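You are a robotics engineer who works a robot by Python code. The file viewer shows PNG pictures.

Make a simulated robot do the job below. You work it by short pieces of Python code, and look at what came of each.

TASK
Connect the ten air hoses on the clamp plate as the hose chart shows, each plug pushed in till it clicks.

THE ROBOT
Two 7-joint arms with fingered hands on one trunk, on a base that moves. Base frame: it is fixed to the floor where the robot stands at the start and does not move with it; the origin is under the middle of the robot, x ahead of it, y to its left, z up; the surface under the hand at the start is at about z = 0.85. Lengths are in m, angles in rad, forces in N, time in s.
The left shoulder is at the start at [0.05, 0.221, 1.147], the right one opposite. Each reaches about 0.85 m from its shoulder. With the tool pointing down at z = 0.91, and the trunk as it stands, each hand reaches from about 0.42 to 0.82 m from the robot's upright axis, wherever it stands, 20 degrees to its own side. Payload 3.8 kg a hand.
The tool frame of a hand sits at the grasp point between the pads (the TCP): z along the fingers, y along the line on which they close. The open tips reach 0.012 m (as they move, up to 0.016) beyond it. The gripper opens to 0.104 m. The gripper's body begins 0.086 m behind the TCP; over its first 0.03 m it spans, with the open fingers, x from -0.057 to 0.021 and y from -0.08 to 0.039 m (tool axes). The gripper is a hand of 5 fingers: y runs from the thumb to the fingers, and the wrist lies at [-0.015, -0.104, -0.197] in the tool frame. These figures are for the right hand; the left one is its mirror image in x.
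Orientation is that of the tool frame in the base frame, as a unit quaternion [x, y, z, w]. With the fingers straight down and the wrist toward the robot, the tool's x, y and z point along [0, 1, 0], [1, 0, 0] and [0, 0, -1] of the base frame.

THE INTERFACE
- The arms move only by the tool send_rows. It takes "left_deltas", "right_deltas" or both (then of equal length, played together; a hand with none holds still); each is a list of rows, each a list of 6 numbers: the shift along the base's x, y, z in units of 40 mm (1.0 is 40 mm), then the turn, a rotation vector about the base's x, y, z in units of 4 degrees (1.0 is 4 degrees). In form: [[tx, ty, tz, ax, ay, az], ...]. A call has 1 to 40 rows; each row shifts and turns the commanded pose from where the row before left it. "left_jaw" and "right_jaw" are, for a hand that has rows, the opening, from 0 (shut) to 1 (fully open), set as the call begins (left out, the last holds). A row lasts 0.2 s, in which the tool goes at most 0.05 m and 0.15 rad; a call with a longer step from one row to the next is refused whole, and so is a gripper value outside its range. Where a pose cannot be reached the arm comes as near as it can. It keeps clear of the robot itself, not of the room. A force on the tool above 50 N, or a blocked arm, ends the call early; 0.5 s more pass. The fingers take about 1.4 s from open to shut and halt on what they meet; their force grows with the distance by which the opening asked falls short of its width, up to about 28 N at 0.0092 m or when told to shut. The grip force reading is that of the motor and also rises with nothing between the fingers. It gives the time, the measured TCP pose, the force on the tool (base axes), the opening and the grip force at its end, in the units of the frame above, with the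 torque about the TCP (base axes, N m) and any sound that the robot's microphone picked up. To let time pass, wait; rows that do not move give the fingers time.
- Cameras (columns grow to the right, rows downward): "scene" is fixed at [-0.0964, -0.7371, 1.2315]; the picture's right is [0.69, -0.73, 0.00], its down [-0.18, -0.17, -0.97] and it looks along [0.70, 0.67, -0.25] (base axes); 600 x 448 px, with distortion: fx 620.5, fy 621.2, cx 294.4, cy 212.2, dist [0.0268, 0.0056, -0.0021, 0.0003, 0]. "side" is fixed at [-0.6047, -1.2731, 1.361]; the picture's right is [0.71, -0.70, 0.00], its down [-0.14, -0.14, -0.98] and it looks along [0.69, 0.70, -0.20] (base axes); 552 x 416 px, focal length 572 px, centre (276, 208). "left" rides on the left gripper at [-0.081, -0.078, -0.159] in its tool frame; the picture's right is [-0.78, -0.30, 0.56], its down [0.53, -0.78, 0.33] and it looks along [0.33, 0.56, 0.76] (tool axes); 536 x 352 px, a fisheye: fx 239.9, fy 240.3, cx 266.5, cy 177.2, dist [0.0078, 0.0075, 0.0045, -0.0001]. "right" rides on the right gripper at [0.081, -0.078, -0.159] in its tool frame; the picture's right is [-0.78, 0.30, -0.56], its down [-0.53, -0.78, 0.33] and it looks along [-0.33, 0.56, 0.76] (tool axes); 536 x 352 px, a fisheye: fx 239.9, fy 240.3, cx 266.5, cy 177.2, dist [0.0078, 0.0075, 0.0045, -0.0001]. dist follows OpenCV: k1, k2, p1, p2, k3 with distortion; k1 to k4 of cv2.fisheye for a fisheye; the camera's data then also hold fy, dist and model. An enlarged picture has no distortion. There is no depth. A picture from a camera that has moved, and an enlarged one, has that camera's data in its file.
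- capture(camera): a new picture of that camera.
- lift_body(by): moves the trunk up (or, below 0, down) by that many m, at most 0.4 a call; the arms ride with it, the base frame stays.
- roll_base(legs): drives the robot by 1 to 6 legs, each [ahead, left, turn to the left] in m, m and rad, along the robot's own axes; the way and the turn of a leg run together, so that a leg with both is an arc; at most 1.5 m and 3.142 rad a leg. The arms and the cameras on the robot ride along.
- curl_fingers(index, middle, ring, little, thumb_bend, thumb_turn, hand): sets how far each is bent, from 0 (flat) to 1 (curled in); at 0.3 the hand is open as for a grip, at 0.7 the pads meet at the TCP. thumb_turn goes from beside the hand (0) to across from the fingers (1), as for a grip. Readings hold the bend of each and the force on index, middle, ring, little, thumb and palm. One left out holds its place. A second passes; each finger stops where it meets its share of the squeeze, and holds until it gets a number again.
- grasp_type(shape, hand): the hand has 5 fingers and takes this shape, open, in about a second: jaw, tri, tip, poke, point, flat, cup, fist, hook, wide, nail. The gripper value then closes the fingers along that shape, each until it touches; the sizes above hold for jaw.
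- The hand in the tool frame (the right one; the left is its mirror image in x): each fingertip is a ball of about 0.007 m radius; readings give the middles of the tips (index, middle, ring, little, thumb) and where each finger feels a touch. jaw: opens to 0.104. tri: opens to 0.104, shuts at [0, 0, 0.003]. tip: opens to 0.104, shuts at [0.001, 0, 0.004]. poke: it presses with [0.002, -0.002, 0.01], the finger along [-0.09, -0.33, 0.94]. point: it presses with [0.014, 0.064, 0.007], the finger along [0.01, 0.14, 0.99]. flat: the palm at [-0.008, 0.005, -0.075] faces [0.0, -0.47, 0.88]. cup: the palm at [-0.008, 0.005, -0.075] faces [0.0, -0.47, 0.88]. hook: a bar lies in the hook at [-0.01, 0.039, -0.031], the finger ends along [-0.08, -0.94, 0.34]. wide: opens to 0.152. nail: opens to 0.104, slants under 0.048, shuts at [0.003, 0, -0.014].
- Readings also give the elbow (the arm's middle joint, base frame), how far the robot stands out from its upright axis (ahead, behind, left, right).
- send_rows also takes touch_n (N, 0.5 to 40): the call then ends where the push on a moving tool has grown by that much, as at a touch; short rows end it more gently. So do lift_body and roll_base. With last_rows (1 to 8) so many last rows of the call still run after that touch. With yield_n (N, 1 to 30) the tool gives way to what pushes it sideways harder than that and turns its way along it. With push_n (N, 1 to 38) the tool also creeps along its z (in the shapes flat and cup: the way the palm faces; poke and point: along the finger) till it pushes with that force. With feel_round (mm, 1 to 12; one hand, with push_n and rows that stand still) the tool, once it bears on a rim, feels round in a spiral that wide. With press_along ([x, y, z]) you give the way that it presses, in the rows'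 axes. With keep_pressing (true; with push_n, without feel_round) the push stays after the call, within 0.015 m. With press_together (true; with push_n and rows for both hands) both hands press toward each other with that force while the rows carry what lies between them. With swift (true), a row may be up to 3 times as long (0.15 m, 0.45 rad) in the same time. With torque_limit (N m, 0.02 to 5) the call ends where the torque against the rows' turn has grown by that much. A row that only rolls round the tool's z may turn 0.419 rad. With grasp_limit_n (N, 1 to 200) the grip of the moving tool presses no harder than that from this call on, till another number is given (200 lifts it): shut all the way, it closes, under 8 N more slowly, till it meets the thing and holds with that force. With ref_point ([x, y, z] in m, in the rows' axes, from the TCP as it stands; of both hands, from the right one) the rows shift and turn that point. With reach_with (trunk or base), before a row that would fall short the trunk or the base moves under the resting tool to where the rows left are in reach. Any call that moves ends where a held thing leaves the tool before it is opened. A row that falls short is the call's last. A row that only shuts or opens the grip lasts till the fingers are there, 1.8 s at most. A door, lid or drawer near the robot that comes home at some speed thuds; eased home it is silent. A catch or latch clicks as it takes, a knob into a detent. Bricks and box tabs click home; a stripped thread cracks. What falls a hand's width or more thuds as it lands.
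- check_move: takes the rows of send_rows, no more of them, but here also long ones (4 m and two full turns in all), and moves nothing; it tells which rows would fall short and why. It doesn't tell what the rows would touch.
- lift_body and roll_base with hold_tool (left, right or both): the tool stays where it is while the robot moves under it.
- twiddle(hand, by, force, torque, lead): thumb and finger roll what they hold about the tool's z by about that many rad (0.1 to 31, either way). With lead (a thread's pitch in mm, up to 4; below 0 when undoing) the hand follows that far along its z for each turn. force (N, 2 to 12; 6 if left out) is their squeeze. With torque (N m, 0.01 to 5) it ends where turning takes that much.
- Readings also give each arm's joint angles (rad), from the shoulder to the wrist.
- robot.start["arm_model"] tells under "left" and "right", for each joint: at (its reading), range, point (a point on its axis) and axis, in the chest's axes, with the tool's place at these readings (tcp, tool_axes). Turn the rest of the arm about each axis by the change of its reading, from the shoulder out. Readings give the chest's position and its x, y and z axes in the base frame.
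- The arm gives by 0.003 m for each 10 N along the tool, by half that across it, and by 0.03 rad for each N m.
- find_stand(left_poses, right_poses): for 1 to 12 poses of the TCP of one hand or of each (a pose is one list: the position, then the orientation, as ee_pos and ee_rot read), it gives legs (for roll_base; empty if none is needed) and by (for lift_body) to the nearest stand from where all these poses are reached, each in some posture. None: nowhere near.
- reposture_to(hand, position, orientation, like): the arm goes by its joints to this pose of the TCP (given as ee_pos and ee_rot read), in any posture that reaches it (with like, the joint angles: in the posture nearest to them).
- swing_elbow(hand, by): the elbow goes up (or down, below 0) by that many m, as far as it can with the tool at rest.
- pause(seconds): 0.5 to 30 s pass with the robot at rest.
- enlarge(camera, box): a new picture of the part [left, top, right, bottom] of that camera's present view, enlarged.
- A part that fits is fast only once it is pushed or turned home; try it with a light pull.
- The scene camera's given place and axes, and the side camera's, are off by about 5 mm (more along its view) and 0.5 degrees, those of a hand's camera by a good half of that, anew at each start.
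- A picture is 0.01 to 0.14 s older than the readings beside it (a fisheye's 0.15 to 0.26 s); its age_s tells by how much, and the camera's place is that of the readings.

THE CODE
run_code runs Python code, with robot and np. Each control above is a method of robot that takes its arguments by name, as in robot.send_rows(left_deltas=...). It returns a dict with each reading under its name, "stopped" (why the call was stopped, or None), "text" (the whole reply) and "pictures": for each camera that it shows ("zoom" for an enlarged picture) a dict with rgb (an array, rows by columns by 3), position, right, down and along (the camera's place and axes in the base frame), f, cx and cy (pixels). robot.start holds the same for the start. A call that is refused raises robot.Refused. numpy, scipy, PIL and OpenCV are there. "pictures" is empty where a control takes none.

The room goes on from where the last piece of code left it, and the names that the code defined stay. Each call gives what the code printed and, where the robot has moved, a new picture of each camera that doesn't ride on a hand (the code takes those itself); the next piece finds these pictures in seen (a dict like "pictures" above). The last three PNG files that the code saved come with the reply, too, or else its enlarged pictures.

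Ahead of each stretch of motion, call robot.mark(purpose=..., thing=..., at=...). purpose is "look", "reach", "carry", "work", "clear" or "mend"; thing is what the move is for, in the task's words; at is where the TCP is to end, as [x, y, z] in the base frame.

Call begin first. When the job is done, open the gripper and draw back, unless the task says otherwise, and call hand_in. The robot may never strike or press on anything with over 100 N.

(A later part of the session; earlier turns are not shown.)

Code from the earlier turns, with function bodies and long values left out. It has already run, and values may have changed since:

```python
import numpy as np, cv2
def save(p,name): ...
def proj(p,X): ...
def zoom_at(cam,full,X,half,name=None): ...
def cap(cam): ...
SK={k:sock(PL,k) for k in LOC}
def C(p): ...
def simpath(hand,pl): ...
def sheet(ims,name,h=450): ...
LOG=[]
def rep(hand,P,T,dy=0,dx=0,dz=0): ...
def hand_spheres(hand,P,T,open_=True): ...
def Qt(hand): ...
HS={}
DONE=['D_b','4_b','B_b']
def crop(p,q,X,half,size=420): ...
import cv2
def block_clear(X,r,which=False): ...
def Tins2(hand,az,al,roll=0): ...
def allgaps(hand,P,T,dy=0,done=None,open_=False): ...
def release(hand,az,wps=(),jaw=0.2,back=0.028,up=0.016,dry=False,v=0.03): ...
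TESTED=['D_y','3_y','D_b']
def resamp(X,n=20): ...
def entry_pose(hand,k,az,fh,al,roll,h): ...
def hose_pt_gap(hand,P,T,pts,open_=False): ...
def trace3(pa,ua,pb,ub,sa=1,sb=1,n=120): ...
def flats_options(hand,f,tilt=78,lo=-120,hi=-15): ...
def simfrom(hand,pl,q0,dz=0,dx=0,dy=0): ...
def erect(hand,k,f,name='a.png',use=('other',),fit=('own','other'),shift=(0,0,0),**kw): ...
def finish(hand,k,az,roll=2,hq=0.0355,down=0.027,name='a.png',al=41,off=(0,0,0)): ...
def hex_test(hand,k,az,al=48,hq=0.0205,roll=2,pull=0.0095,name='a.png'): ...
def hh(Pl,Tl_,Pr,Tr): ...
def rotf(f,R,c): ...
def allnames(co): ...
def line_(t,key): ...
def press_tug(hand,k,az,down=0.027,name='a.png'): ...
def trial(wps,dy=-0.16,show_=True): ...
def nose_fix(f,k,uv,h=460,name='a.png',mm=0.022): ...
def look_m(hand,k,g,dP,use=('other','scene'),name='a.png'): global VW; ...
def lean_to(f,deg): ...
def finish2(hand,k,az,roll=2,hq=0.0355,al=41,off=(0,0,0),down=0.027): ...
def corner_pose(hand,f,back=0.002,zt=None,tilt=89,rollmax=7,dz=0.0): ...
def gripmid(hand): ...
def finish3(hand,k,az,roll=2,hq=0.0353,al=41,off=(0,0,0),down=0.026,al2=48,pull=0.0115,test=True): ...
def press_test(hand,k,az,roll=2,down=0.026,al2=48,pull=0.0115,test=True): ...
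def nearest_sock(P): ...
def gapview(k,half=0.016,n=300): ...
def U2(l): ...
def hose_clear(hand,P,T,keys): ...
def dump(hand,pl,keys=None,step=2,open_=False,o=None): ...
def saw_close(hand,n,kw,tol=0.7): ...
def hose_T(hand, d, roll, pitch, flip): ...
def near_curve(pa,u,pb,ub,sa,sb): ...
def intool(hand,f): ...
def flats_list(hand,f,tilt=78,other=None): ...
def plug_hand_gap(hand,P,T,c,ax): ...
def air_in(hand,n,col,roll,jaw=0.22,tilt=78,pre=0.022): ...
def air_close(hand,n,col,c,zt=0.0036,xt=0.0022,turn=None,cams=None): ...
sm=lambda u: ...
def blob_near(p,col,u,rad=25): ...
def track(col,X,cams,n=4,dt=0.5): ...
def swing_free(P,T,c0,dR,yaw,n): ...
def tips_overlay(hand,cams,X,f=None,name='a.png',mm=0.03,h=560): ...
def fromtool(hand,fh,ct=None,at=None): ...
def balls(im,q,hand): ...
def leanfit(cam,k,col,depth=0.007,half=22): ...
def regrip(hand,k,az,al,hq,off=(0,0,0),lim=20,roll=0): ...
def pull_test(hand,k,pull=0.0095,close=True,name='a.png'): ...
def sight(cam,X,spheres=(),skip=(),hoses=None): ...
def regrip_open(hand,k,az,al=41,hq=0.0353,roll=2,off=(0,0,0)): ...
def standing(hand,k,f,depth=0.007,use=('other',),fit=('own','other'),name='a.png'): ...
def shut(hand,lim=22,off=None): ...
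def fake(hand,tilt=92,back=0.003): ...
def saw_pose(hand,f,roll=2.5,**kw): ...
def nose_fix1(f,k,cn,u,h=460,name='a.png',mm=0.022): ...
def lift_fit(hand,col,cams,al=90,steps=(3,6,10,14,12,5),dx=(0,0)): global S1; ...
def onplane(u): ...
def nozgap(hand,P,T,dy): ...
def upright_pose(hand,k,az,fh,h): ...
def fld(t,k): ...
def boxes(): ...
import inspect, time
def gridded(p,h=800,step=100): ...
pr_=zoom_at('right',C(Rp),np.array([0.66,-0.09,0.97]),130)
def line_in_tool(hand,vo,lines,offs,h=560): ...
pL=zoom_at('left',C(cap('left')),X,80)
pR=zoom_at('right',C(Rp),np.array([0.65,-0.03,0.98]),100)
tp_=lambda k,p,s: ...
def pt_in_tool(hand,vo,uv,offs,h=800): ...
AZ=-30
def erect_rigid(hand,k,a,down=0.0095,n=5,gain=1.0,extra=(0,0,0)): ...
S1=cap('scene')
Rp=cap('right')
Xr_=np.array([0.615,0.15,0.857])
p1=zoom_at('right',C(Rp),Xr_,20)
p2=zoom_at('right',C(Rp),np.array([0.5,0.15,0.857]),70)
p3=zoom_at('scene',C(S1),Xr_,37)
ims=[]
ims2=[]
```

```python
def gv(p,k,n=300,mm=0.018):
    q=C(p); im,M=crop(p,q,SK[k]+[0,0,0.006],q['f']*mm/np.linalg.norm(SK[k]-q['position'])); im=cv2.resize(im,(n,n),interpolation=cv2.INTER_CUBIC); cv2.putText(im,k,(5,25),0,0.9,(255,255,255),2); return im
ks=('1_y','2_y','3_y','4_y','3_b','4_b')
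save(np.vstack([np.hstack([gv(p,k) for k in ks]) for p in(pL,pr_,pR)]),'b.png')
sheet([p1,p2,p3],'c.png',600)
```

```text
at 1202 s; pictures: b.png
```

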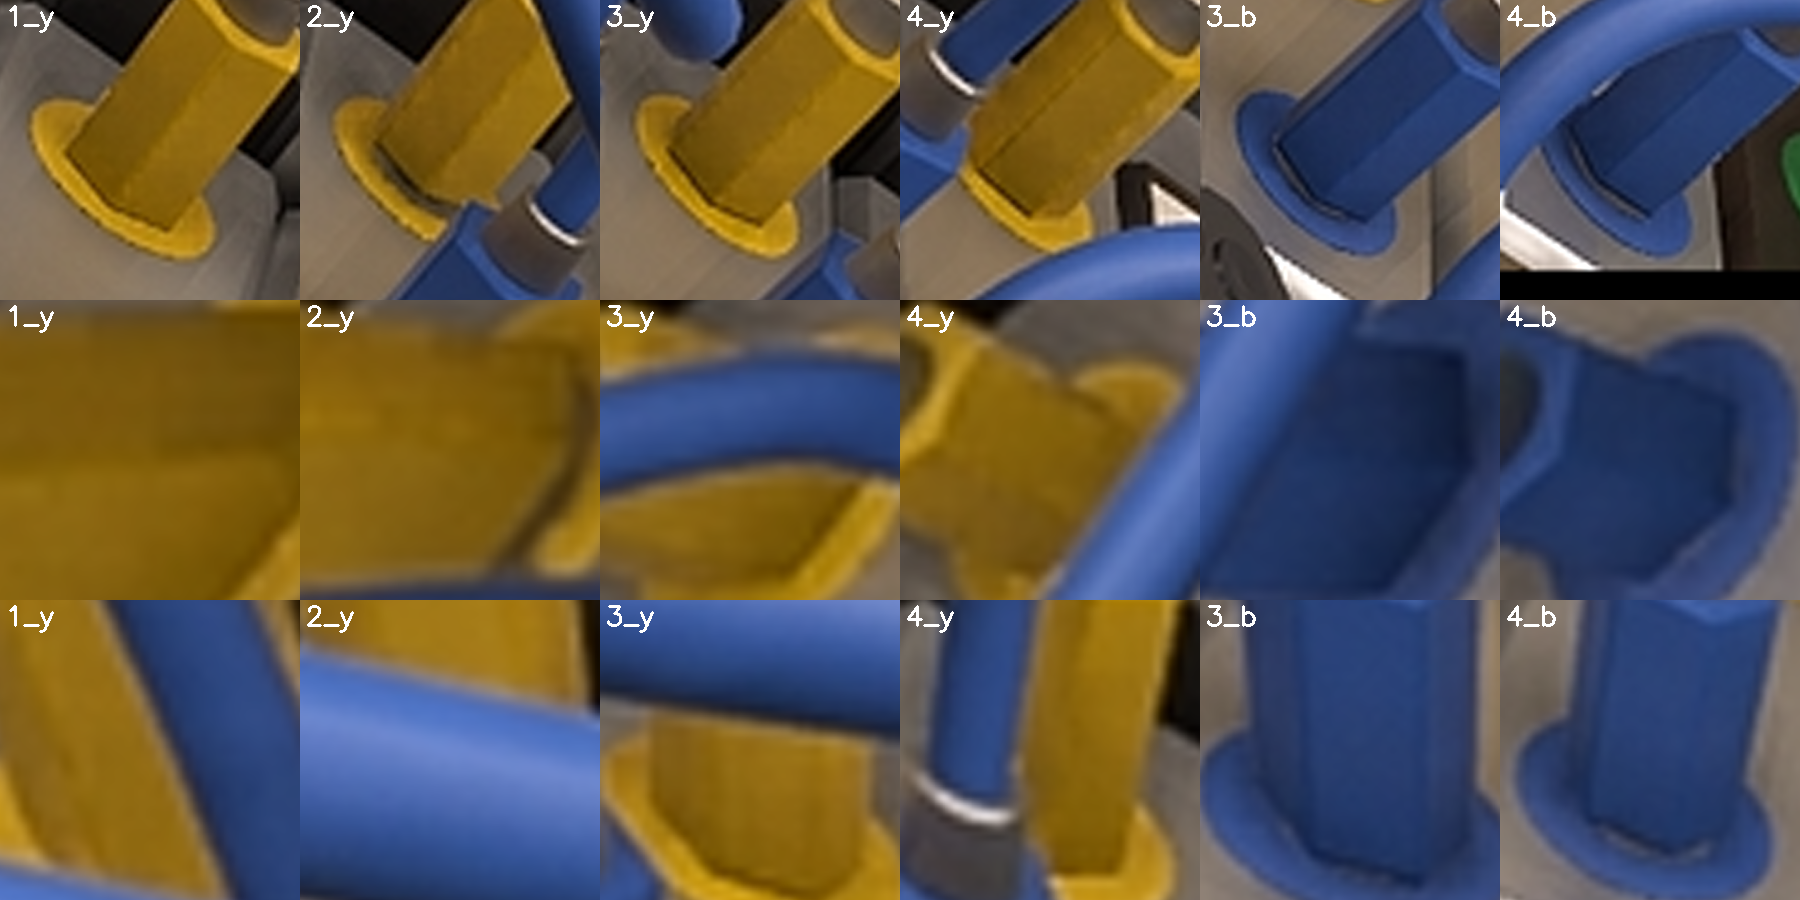

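```python
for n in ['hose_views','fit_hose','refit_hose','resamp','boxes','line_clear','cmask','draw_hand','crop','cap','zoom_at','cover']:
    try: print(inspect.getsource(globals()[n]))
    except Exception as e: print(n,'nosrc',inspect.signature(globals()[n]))
X_,r_2=hand_spheres('right',np.zeros(3),np.eye(3),open_=False); print(len(X_)); print([(i,*np.round(1000*x).astype(int).tolist(),int(1000*r0)) for i,(x,r0) in enumerate(zip(X_,r_2))])
print(LOG[484][-900:])
```

```text
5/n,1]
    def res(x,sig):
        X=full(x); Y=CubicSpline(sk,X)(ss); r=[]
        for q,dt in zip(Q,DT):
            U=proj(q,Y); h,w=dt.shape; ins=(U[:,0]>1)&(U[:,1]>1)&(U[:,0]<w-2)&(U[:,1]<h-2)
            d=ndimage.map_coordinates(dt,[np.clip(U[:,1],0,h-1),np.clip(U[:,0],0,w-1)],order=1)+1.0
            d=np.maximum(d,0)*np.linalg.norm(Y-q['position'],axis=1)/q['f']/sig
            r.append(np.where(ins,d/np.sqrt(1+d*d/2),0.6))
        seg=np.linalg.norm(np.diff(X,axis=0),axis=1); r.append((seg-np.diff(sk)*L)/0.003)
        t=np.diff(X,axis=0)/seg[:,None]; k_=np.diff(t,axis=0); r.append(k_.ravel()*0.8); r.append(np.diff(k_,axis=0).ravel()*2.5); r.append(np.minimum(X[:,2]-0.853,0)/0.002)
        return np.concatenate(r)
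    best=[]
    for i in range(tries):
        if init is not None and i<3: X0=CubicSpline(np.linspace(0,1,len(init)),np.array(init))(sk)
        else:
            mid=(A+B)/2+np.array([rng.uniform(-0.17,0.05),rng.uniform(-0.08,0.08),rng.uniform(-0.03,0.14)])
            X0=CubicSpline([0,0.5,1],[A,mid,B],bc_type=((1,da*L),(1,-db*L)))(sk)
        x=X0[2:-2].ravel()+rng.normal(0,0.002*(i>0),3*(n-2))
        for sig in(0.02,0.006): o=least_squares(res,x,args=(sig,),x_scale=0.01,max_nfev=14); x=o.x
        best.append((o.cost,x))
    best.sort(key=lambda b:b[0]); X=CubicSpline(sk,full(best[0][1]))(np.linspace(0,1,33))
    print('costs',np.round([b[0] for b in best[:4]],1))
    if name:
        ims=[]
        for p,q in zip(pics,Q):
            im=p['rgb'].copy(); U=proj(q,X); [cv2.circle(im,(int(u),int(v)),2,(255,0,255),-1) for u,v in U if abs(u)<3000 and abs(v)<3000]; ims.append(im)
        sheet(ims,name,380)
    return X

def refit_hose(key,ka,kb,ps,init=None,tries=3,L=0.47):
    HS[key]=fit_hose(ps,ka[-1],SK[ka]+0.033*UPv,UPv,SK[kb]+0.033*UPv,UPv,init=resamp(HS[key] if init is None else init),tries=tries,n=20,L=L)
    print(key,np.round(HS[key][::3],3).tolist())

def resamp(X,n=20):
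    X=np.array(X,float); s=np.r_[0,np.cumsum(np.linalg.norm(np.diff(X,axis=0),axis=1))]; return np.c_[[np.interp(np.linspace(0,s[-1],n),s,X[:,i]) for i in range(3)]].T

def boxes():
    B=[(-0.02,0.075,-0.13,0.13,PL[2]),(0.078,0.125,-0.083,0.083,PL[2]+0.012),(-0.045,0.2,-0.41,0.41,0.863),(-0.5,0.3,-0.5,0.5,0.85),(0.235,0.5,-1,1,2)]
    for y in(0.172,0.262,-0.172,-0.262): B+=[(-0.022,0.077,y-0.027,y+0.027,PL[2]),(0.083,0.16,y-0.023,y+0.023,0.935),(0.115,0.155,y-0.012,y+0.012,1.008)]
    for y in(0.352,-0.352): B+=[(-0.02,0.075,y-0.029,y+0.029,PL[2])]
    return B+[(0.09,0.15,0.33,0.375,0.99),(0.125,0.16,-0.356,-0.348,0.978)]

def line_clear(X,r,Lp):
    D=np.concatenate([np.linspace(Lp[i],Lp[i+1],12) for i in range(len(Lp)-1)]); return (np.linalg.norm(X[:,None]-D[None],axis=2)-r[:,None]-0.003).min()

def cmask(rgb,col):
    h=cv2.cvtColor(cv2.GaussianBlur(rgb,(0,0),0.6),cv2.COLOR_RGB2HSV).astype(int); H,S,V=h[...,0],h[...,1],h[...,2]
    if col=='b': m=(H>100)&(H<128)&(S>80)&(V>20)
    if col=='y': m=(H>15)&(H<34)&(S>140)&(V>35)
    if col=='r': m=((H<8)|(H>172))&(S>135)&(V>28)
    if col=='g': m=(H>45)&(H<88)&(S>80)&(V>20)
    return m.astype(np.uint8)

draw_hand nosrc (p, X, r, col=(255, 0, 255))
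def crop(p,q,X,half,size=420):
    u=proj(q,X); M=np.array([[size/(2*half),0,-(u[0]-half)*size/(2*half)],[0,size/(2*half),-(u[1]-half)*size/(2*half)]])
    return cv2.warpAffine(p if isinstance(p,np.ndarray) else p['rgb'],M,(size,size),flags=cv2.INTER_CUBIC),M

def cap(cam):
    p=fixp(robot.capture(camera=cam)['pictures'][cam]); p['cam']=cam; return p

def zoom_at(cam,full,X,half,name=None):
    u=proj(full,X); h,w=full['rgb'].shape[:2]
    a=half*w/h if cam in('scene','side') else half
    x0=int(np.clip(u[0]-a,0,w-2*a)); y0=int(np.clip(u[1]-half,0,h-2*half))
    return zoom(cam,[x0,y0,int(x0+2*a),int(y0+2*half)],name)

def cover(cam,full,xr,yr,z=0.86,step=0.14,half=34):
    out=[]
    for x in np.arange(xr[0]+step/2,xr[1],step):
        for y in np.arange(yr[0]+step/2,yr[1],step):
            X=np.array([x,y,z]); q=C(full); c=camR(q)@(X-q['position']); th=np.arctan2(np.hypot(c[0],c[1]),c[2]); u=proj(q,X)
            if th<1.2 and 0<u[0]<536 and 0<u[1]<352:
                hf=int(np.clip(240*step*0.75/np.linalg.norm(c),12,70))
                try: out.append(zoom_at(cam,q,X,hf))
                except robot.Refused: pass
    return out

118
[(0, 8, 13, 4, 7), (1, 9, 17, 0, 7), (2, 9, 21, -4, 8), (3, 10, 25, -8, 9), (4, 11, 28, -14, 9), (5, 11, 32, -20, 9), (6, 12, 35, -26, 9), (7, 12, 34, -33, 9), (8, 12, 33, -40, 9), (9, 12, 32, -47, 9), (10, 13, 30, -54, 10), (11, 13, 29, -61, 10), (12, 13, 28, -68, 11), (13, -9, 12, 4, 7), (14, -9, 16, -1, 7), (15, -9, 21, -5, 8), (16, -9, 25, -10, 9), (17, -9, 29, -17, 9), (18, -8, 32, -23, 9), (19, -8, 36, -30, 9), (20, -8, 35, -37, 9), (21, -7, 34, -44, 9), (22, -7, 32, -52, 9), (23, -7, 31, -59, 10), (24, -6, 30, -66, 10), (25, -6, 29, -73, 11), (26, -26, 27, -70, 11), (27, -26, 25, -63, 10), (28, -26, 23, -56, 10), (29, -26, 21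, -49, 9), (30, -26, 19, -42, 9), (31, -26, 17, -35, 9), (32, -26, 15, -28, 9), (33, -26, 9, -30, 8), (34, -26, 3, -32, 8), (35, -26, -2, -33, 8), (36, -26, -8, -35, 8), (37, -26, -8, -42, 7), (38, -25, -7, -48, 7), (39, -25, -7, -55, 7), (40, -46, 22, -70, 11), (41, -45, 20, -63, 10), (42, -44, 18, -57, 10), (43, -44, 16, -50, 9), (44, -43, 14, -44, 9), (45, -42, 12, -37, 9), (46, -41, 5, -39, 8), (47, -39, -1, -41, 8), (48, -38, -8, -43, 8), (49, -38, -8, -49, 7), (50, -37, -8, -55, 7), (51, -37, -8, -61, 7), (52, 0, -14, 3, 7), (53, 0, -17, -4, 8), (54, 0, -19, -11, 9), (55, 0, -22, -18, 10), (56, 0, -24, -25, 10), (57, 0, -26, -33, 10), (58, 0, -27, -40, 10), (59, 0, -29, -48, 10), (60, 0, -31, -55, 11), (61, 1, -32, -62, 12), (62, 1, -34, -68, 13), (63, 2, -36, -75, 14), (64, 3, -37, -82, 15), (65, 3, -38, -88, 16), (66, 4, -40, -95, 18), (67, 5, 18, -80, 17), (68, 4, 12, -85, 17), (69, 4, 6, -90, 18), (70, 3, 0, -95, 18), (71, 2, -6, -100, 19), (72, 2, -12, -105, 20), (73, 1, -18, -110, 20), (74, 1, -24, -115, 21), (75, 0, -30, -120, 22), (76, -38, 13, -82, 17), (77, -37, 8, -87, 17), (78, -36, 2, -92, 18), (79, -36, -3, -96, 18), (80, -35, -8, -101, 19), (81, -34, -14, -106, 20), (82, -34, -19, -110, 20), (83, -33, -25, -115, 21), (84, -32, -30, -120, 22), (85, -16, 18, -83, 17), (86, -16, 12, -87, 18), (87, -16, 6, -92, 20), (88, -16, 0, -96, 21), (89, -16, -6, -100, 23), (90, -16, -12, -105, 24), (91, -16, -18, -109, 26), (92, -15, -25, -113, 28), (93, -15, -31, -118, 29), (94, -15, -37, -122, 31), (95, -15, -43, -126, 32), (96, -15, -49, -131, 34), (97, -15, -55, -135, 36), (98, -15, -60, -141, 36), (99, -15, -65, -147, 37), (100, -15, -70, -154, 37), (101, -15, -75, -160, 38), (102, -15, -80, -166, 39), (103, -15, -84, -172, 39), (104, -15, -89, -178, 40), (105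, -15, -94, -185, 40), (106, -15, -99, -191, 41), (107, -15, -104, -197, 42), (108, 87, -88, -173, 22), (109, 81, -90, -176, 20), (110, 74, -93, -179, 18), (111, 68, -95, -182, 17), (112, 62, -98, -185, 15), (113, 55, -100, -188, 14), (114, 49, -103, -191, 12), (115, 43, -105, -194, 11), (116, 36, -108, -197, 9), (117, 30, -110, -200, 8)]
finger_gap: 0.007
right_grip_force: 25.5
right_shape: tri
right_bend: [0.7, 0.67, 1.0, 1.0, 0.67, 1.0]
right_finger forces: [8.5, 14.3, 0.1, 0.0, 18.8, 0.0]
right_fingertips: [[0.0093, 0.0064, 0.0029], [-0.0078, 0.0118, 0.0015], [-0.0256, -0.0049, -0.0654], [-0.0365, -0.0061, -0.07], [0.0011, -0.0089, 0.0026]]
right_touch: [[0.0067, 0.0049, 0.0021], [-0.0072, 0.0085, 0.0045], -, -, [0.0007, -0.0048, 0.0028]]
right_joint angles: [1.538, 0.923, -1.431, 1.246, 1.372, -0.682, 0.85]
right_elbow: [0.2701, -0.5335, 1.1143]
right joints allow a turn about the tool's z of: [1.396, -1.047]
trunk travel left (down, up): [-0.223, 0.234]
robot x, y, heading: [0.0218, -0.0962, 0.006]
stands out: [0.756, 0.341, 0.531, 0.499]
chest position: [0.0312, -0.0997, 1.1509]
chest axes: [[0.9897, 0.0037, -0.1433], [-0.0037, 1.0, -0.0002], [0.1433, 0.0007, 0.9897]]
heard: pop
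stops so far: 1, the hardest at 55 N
at 1202 s; pictures: none, as the robot has not moved
```

```python
wps=[(np.array([0.625,0.055,0.944]),Tins2('left',-28,60)),(np.array([0.585,0.085,0.935]),Tins2('left',-22,70))]
pl=release('left',AZ,wps,dry=True,back=0.028,up=0.008); o=simpath('left',pl); print(max(x[1] for x in o))
print([allgaps('left',p_,t_,0.008,done=DONE[:-1]).min() for p_,t_ in pl[0]],[hose_clear('left',p_,t_,['4Bb','2Ab']) for p_,t_ in pl[0]])
r=release('left',AZ,wps,jaw=0.22,back=0.028,up=0.008); print(r['stopped'])
D1=cap('side'); S1=cap('scene'); cap('right'); cap('left')
X=np.array([0.70,0.04,1.0]); Lp=cap('left'); Rp=cap('right')
sheet([Lp,Rp],'a.png',600); pS=zoom_at('scene',C(S1),np.array([0.70,0.0,1.01]),95); save(gridded(pS,900),'b.png')
```

```text
0.00011076725278835506
[np.int64(14), np.int64(17), np.int64(20), np.int64(30), np.int64(46), np.int64(52), np.int64(49)] [[-10, -12], [-8, -16], [12, -22], [35, -19], [56, -1], [69, 12], [73, 16]]
t=1204.6 ee_pos=[0.5825, 0.0857, 0.9363] wrist_force=[0.7, 1.0, 0.3] finger forces=[0.0, 0.0, 0.0, 0.0, 0.0, 0.1] tips [[-8.8, 19.1, 3.7], [9.6, 18.7, 3.8], [-0.5, -19.9, 2.6]] ['stops so far: 1, the hardest at 55 N']
None
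at 1205 s; pictures: scene, side, a.png, b.png
```

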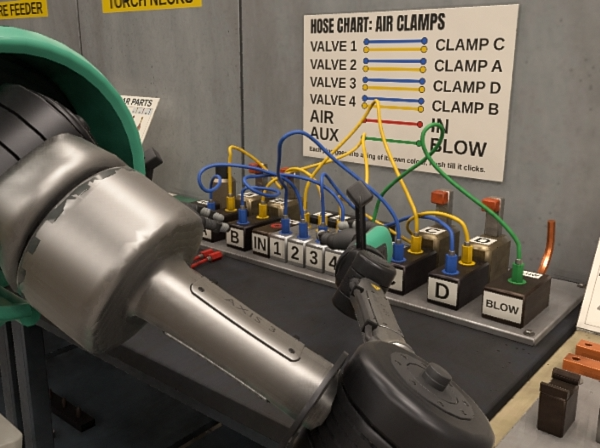

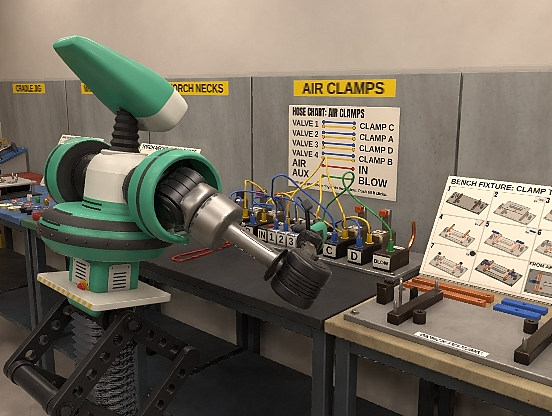

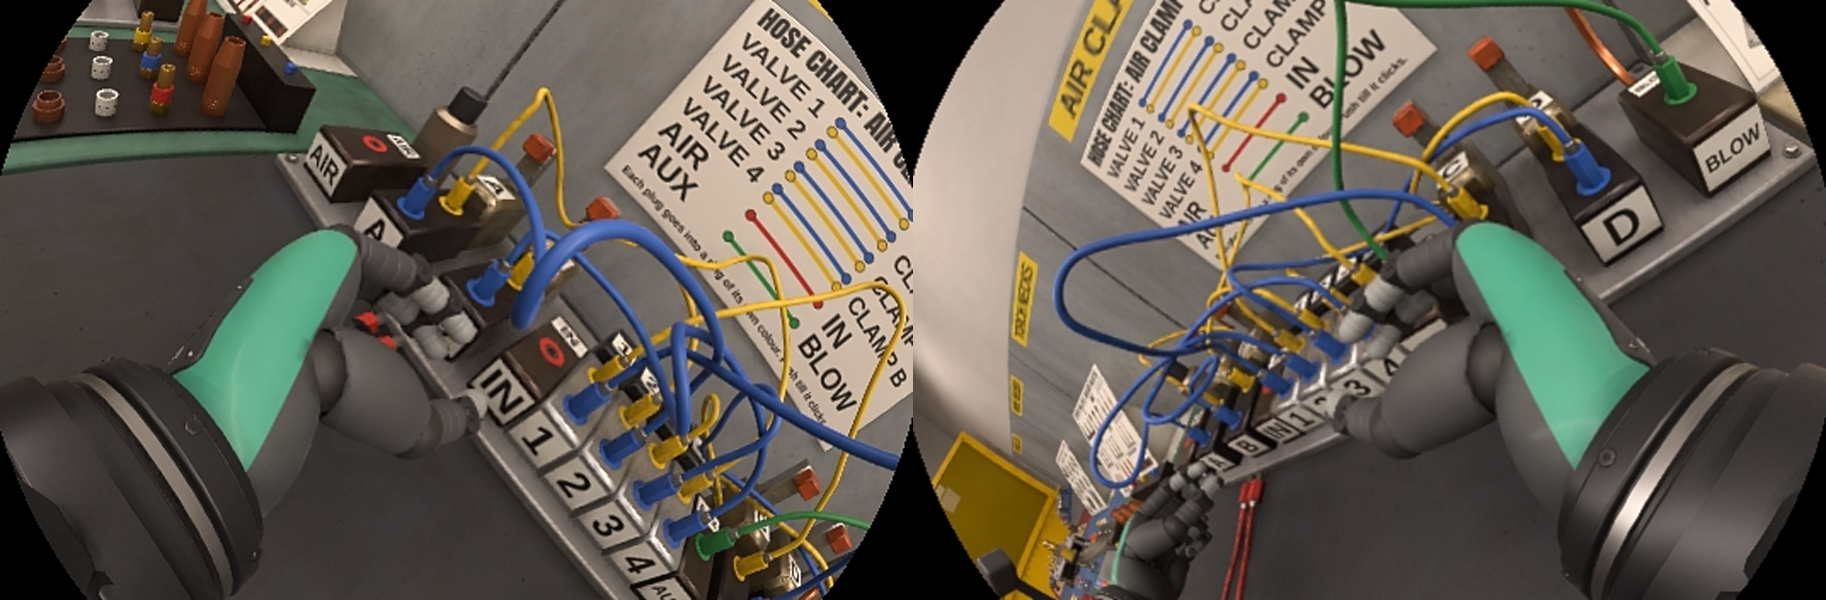

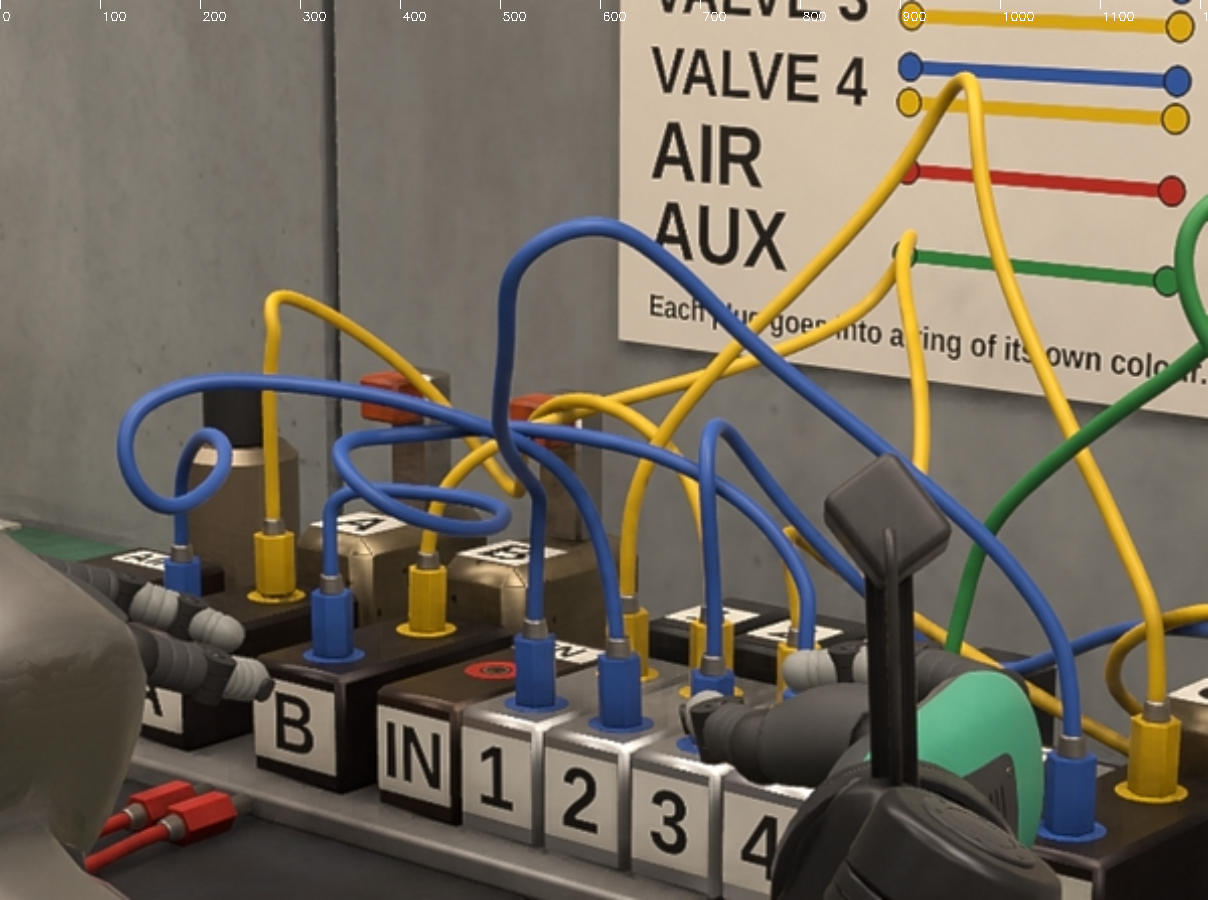

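```python
pL=zoom_at('left',C(Lp),np.array([0.70,0.05,1.0]),125); save(gridded(pL,1100),'a.png')
pL2=zoom_at('left',C(Lp),np.array([0.72,-0.08,0.99]),75); save(gridded(pL2,1000),'b.png')
pR=zoom_at('right',C(Rp),np.array([0.71,-0.06,1.02]),105); save(gridded(pR,1100),'c.png')
```

```text
at 1205 s; pictures: a.png, b.png, c.png
```

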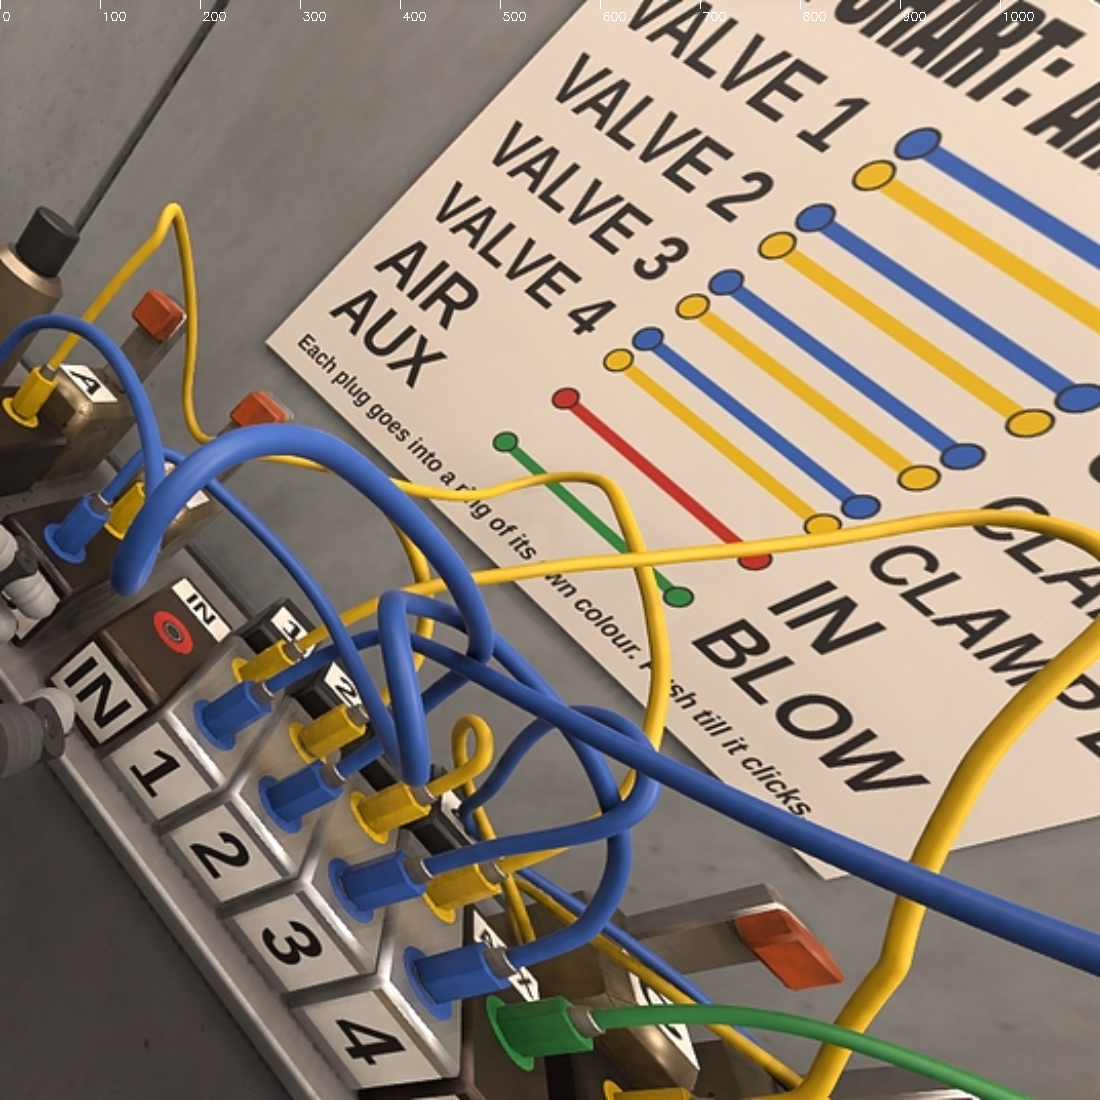

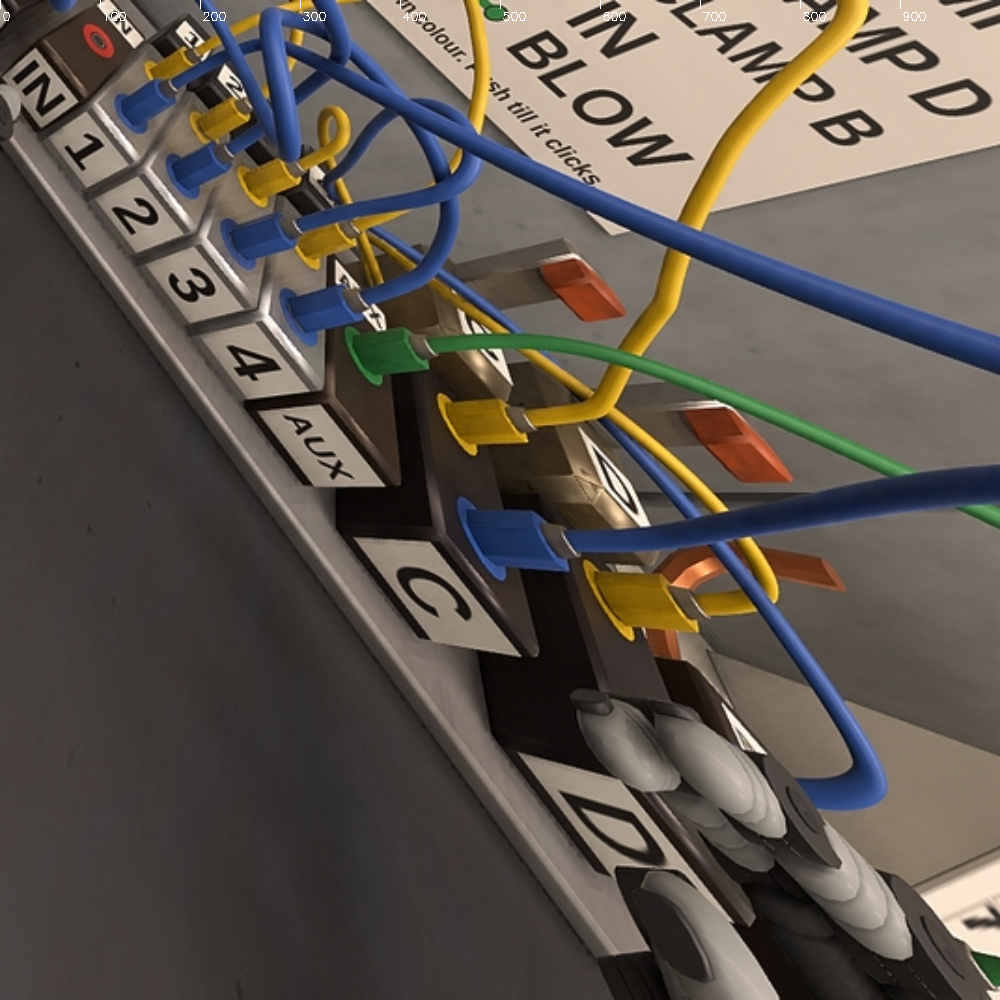

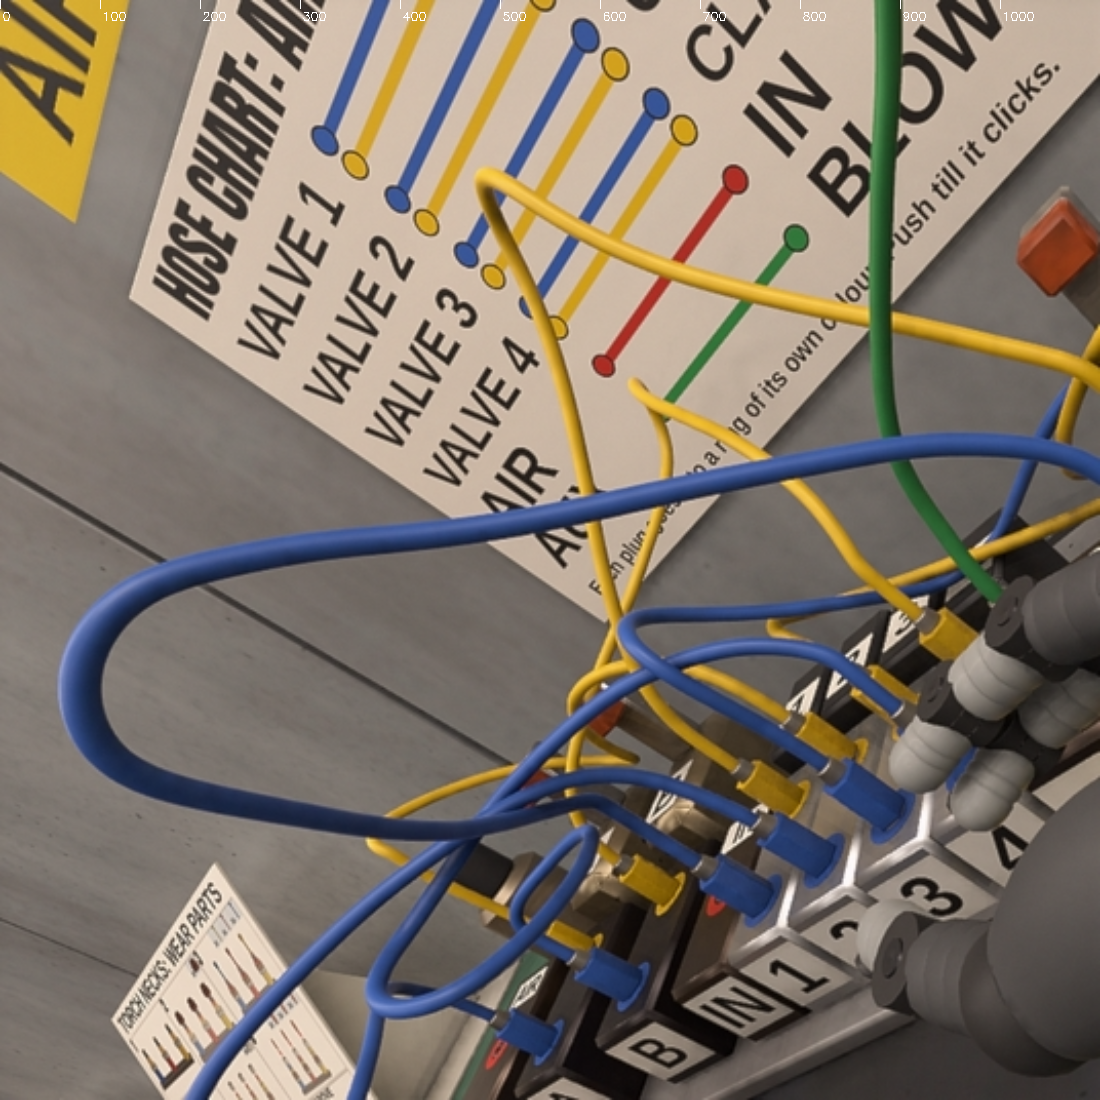

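```python
sS=pS['rgb'].shape[0]/900; sL=pL['rgb'].shape[0]/1100; sR=pR['rgb'].shape[0]/1100
def tr(key,ka,kb,p1,u1,s1,p2,u2,s2):
    e=lambda k,p,s:[tp_(k,p,s)] if k else []
    X=trace3(p1,e(ka,p1,s1)+u1+e(kb,p1,s1),p2,e(ka,p2,s2)+u2+e(kb,p2,s2),s1,s2); HS[key]=resamp(X,40); print(key,np.round(resamp(X,12),3).tolist())
tr('2Ab','2_b','A_b',pS,[(605,570),(575,490),(530,448),(460,415),(370,392),(260,380),(180,388),(135,415),(126,460),(150,498),(190,500),(220,470),(215,438),(190,445),(181,490)],sS,pL,[(420,705),(475,665),(483,630),(450,560),(380,475),(300,440),(220,445),(160,490),(128,560),(130,586),(148,540),(155,460),(135,385),(95,330),(45,320),(5,345)],sL)
tr('4Bb','4_b','B_b',pS,[(803,590),(775,530),(720,480),(650,450),(560,432),(460,429),(380,436),(345,452),(360,485),(420,518),(480,527),(505,512),(480,497),(400,490),(345,495),(331,520)],sS,pL,[(590,925),(618,870),(610,800),(560,715),(490,640),(430,605),(395,607),(395,680),(414,773),(383,730),(330,620),(260,530),(180,465),(140,462)],sL)
tr('1Cb','1_b','C_b',pS,[(537,540),(535,490),(505,445),(502,380),(510,290),(540,242),(595,225),(650,245),(760,350),(880,440),(1000,550),(1060,630),(1072,700)],sS,pR,[(640,825),(590,800),(520,815),(430,828),(280,812),(150,785),(90,735),(80,670),(120,600),(220,560),(450,530),(700,480),(900,447),(1030,447),(1100,475)],sR)
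tr('1Cy','1_y','C_y',pS,[(632,500),(665,430),(740,345),(850,235),(920,140),(963,78),(978,160),(1010,290),(1080,450),(1140,570),(1157,640)],sS,pL,[(360,610),(450,582),(640,560),(820,540),(980,517),(1080,545),(1110,600),(1050,690),(960,780),(905,920),(890,975),(810,1100)],sL)
tr('4By','B_y','4_y',pS,[(440,495),(480,455),(560,412),(700,377),(830,330),(885,285),(909,238),(906,290),(922,400),(920,470),(897,560)],sS,pL,[(190,440),(240,442),(300,462),(400,485),(480,493),(570,477),(615,495),(645,580),(660,680),(640,770),(590,835)],sL)
tr('2Ay','A_y','2_y',pS,[(270,400),(272,310),(290,297),(350,330),(430,395),(500,470),(517,488),(522,450),(545,410),(590,402),(650,430),(690,490),(703,560)],sS,pL,[(100,300),(150,250),(172,210),(188,290),(188,400),(205,437),(260,440),(340,460),(400,515),(425,590),(420,660),(390,700)],sL)
tr('3Db_a','3_b',None,pR,[(740,710),(660,665),(628,637),(650,617),(760,610),(860,602),(940,582)],sR,pL,[(520,845),(620,825),(652,785),(635,730),(580,710),(525,735),(485,790),(468,820)],sL)
tr('3Dy_a','3_y',None,pR,[(790,635),(772,627),(800,615),(900,580),(1000,545)],sR,pL,[(470,770),(487,740),(470,720),(460,750),(480,820),(510,880)],sL)
cols={'2Ab':(0,255,255),'4Bb':(255,0,255),'1Cb':(255,255,255),'1Cy':(255,0,0),'4By':(0,255,0),'2Ay':(0,0,0),'3Db_a':(255,128,0),'3Dy_a':(0,0,255)}
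def draw_hs(p,sc=1.6):
    im=cv2.resize(p['rgb'],None,fx=sc,fy=sc); q=C(p)
    for k,c_ in cols.items(): [cv2.circle(im,(int(u*sc),int(v*sc)),1,c_,-1) for u,v in proj(q,resamp(HS[k],80)) if abs(u)<3000 and abs(v)<3000]
    return im
sheet([draw_hs(pR),draw_hs(pS)],'a.png',800)
```

```text
len 0.485 mean miss 0.0006
2Ab [[0.689, -0.015, 0.952], [0.68, -0.006, 0.993], [0.653, 0.009, 1.023], [0.622, 0.036, 1.038], [0.586, 0.06, 1.045], [0.548, 0.081, 1.039], [0.551, 0.077, 1.005], [0.59, 0.096, 1.003], [0.619, 0.128, 1.007], [0.645, 0.164, 1.003], [0.662, 0.2, 0.986], [0.677, 0.224, 0.953]]
len 0.479 mean miss 0.0005
4Bb [[0.693, -0.101, 0.953], [0.697, -0.085, 0.992], [0.692, -0.048, 1.013], [0.683, -0.006, 1.019], [0.648, 0.019, 1.024], [0.608, 0.034, 1.023], [0.596, 0.006, 1.005], [0.635, 0.01, 0.991], [0.673, 0.031, 0.985], [0.693, 0.066, 0.984], [0.687, 0.109, 0.982], [0.681, 0.135, 0.953]]
len 0.531 mean miss 0.0007
1Cb [[0.685, 0.025, 0.954], [0.672, 0.014, 0.998], [0.638, -0.008, 1.024], [0.607, -0.036, 1.048], [0.58, -0.064, 1.077], [0.579, -0.091, 1.11], [0.621, -0.096, 1.101], [0.637, -0.118, 1.075], [0.663, -0.139, 1.048], [0.694, -0.157, 1.019], [0.712, -0.184, 0.987], [0.702, -0.207, 0.952]]
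len 0.483 mean miss 0.0010
1Cy [[0.741, 0.027, 0.955], [0.745, 0.02, 0.997], [0.761, 0.001, 1.033], [0.781, -0.023, 1.064], [0.799, -0.046, 1.097], [0.81, -0.066, 1.134], [0.79, -0.097, 1.134], [0.776, -0.115, 1.098], [0.77, -0.138, 1.061], [0.761, -0.165, 1.028], [0.756, -0.193, 0.995], [0.753, -0.208, 0.954]]
len 0.503 mean miss 0.0007
4By [[0.74, 0.14, 0.953], [0.76, 0.126, 0.983], [0.76, 0.087, 1.005], [0.797, 0.064, 1.014], [0.837, 0.044, 1.023], [0.877, 0.027, 1.037], [0.885, 0.005, 1.068], [0.851, -0.024, 1.068], [0.818, -0.049, 1.05], [0.79, -0.077, 1.026], [0.762, -0.095, 0.995], [0.747, -0.098, 0.953]]
len 0.541 mean miss 0.0008
2Ay [[0.738, 0.232, 0.951], [0.739, 0.232, 0.984], [0.713, 0.21, 1.019], [0.748, 0.228, 1.039], [0.783, 0.211, 1.012], [0.819, 0.203, 0.981], [0.815, 0.165, 0.96], [0.788, 0.13, 0.979], [0.777, 0.093, 1.007], [0.755, 0.051, 1.014], [0.751, 0.008, 0.994], [0.742, -0.014, 0.953]]
len 0.230 mean miss 0.0007
3Db_a [[0.69, -0.059, 0.952], [0.688, -0.061, 0.972], [0.684, -0.064, 0.992], [0.683, -0.062, 1.013], [0.695, -0.054, 1.025], [0.712, -0.043, 1.022], [0.729, -0.044, 1.011], [0.741, -0.049, 0.995], [0.749, -0.057, 0.978], [0.759, -0.068, 0.962], [0.77, -0.078, 0.948], [0.782, -0.088, 0.935]]
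len 0.158 mean miss 0.0002
3Dy_a [[0.747, -0.057, 0.949], [0.746, -0.056, 0.96], [0.743, -0.051, 0.973], [0.753, -0.043, 0.977], [0.764, -0.044, 0.969], [0.773, -0.052, 0.961], [0.78, -0.061, 0.952], [0.788, -0.07, 0.945], [0.795, -0.081, 0.938], [0.794, -0.094, 0.934], [0.788, -0.107, 0.933], [0.785, -0.121, 0.929]]
at 1205 s; pictures: a.png
```

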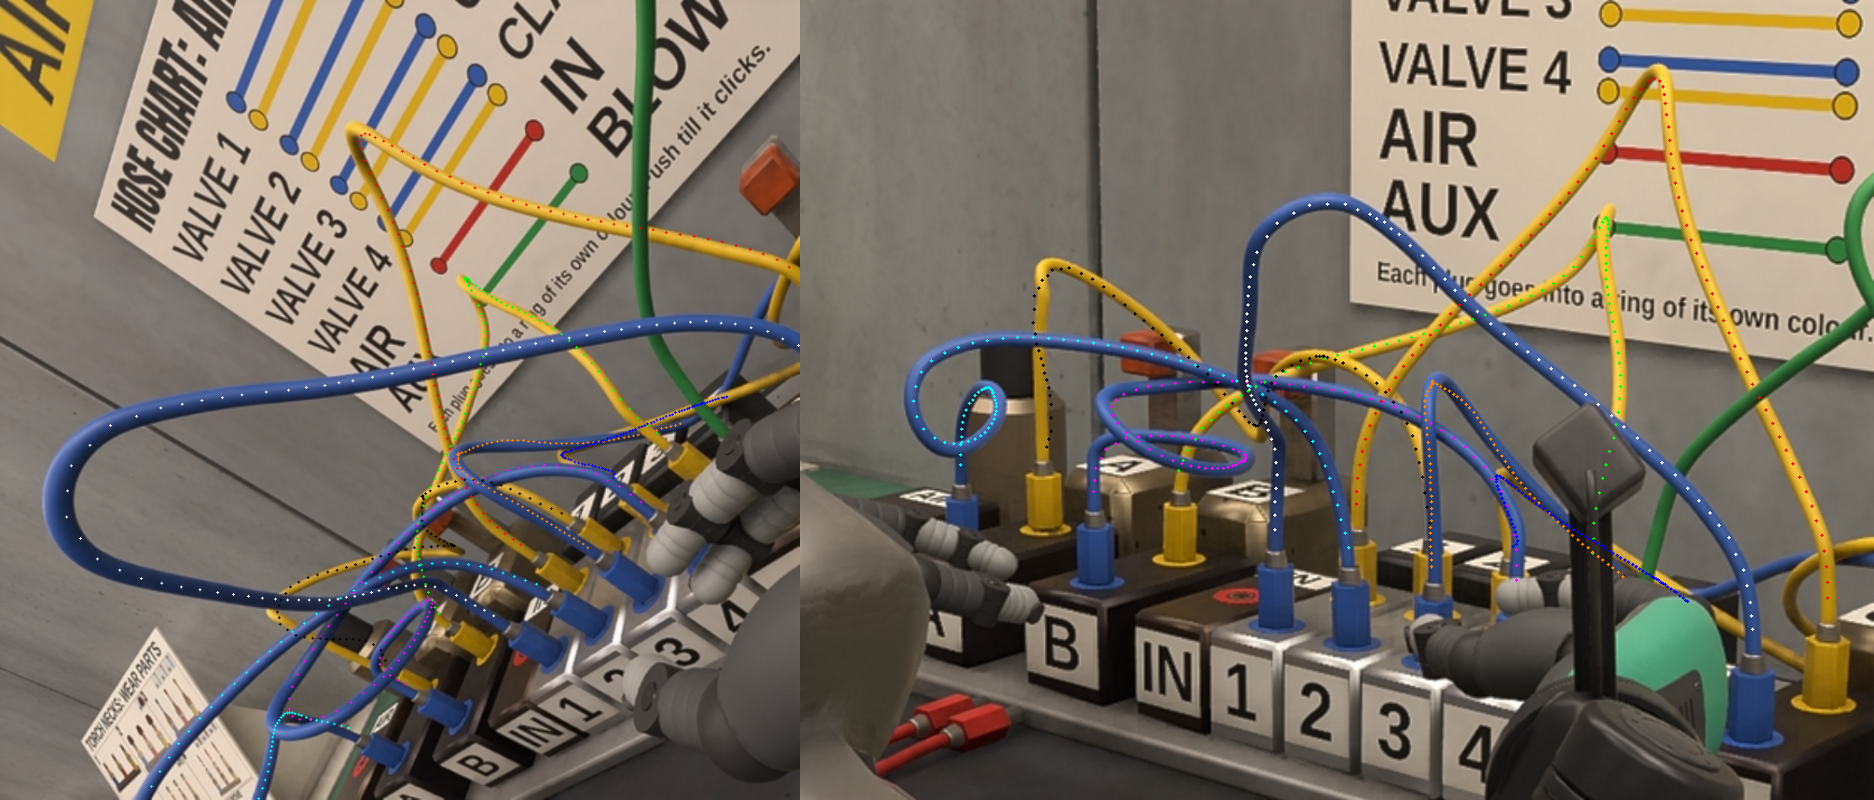

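```python
HS['3Db']=resamp(np.vstack([HS.pop('3Db_a'),[[0.782,-0.11,0.932],[0.775,-0.15,0.94],[0.765,-0.19,0.953],[0.745,-0.245,0.97],[0.715,-0.285,0.975],[0.703,-0.3,0.952]]]),40)
HS['3Dy']=resamp(np.vstack([HS.pop('3Dy_a'),[[0.775,-0.15,0.948],[0.76,-0.2,0.966],[0.755,-0.25,0.982],[0.757,-0.285,0.975],[0.758,-0.297,0.952]]]),40); HS.pop('b4up',None)
cols['3Db']=cols.pop('3Db_a'); cols['3Dy']=cols.pop('3Dy_a')
HK=['2Ab','4Bb','1Cb','1Cy','4By','2Ay','3Db','3Dy','g']
def hose_pts():
    out=[];ss=[];ids=[]
    for i,k in enumerate(HK):
        X=resamp(HS[k],90); s=np.r_[0,np.cumsum(np.linalg.norm(np.diff(X,axis=0),axis=1))]; out.append(X); ss.append(np.minimum(s,s[-1]-s)); ids.append(np.full(90,i))
    return np.vstack(out),np.concatenate(ss),np.concatenate(ids)
HP,HSS,HID=hose_pts()
TOOL={h:hand_spheres(h,np.zeros(3),np.eye(3),open_=False) for h in('left','right')}
def opened(h,o=0.005):
    X,r=TOOL[h]; X=X.copy(); w=np.linspace(1,0.1,13); X[:13,1]+=o*w; X[13:26,1]+=o*w; X[52:61,1]-=o*np.linspace(1,0.2,9); return X,r
def score(h,k,P,T,o=0.004,detail=False):
    X,r=opened(h,o); W=P+X@T.T; others=[d for d in DONE if d!=k]; S_=np.array([SK[d] for d in others])
    dxy=np.linalg.norm(W[:,None,:2]-S_[None,:,:2],axis=2); z=W[:,2:3]-0.912
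    g1=np.hypot(np.maximum(dxy-0.0075,0),np.maximum(z-0.031,0))-r[:,None]; g2=np.hypot(np.maximum(dxy-0.0047,0),np.maximum(z-0.039,0))-r[:,None]
    hard=min(block_clear(W,r),g1.min(),g2.min()); D=r[None]+0.003-np.linalg.norm(HP[:,None]-W[None],axis=2)
    own=(np.linalg.norm(HP[:,:2]-SK[k][:2],axis=1)<0.012)&(HP[:,2]<0.975); D[own]=-1
    pen=np.maximum(D.max(1),0); F=np.minimum(0.009*pen/np.maximum(HSS+0.005,0.015)**3,15)+25*pen; per=np.array([F[HID==i].max() for i in range(len(HK))])
    if detail: return round(1000*hard,1),{HK[i]:(round(float(per[i]),1),int(1000*pen[HID==i].max())) for i in range(len(HK)) if per[i]>0}
    return hard,per.sum()
def search(k,hands,azs,als=(15,22,30,38,46,54),rolls=(-20,-10,0,10,20),hq=0.021,top=6):
    R=[]
    for h in hands:
        for az in azs:
            for al in als:
                for ro in rolls:
                    T=Tins2(h,az,al,ro); P=SK[k]+[0,0,hq]-T@Qt(h); hard,c=score(h,k,P,T)
                    if hard>0.001: R.append((c+abs(ro)*0.02,h,az,al,ro,P,T))
    R.sort(key=lambda x:x[0]); n=0; seen_=[]
    for c,h,az,al,ro,P,T in R:
        if any(h==a and abs(az-b)<15 and abs(al-d)<10 for a,b,d in seen_): continue
        seen_.append((h,az,al)); rp=rep(h,P,T)
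        if rp is None: continue
        print(k,h,'az',az,'al',al,'roll',ro,'cost %.1f'%c,*score(h,k,P,T,detail=True),'margin',rp[1]); n+=1
        if n>=top: break
t0=time.time()
search('B_b',['left'],range(-90,61,10),rolls=(0,10),als=(38,46,54,60),top=4)
search('B_y',['left','right'],range(-130,131,10),top=6); print(time.time()-t0)
```

```text
B_b left az -30 al 60 roll 0 cost 0.0 6.0 {} margin 0.65
B_b left az -20 al 46 roll 0 cost 0.4 7.2 {'2Ab': (0.4, 14)} margin 0.56
B_b left az 10 al 60 roll 10 cost 0.4 9.0 {'2Ab': (0.2, 7)} margin 0.44
B_b left az -10 al 60 roll 0 cost 0.5 6.0 {'2Ab': (0.5, 17)} margin 0.65
B_y left az -40 al 15 roll 0 cost 0.0 1.1 {} margin 0.5
B_y left az -20 al 15 roll 0 cost 0.0 5.6 {} margin 0.35
B_y left az -50 al 30 roll 0 cost 0.1 1.5 {'2Ab': (0.1, 1)} margin 0.83
B_y left az 0 al 15 roll -20 cost 0.4 5.8 {} margin 0.29
B_y left az -30 al 30 roll 0 cost 0.5 5.1 {'2Ab': (0.5, 11), '4Bb': (0.1, 0)} margin 0.57
B_y left az -60 al 15 roll 10 cost 0.8 2.2 {'4By': (0.6, 1)} margin 0.79
14.982675790786743
at 1205 s; pictures: none, as the robot has not moved
```

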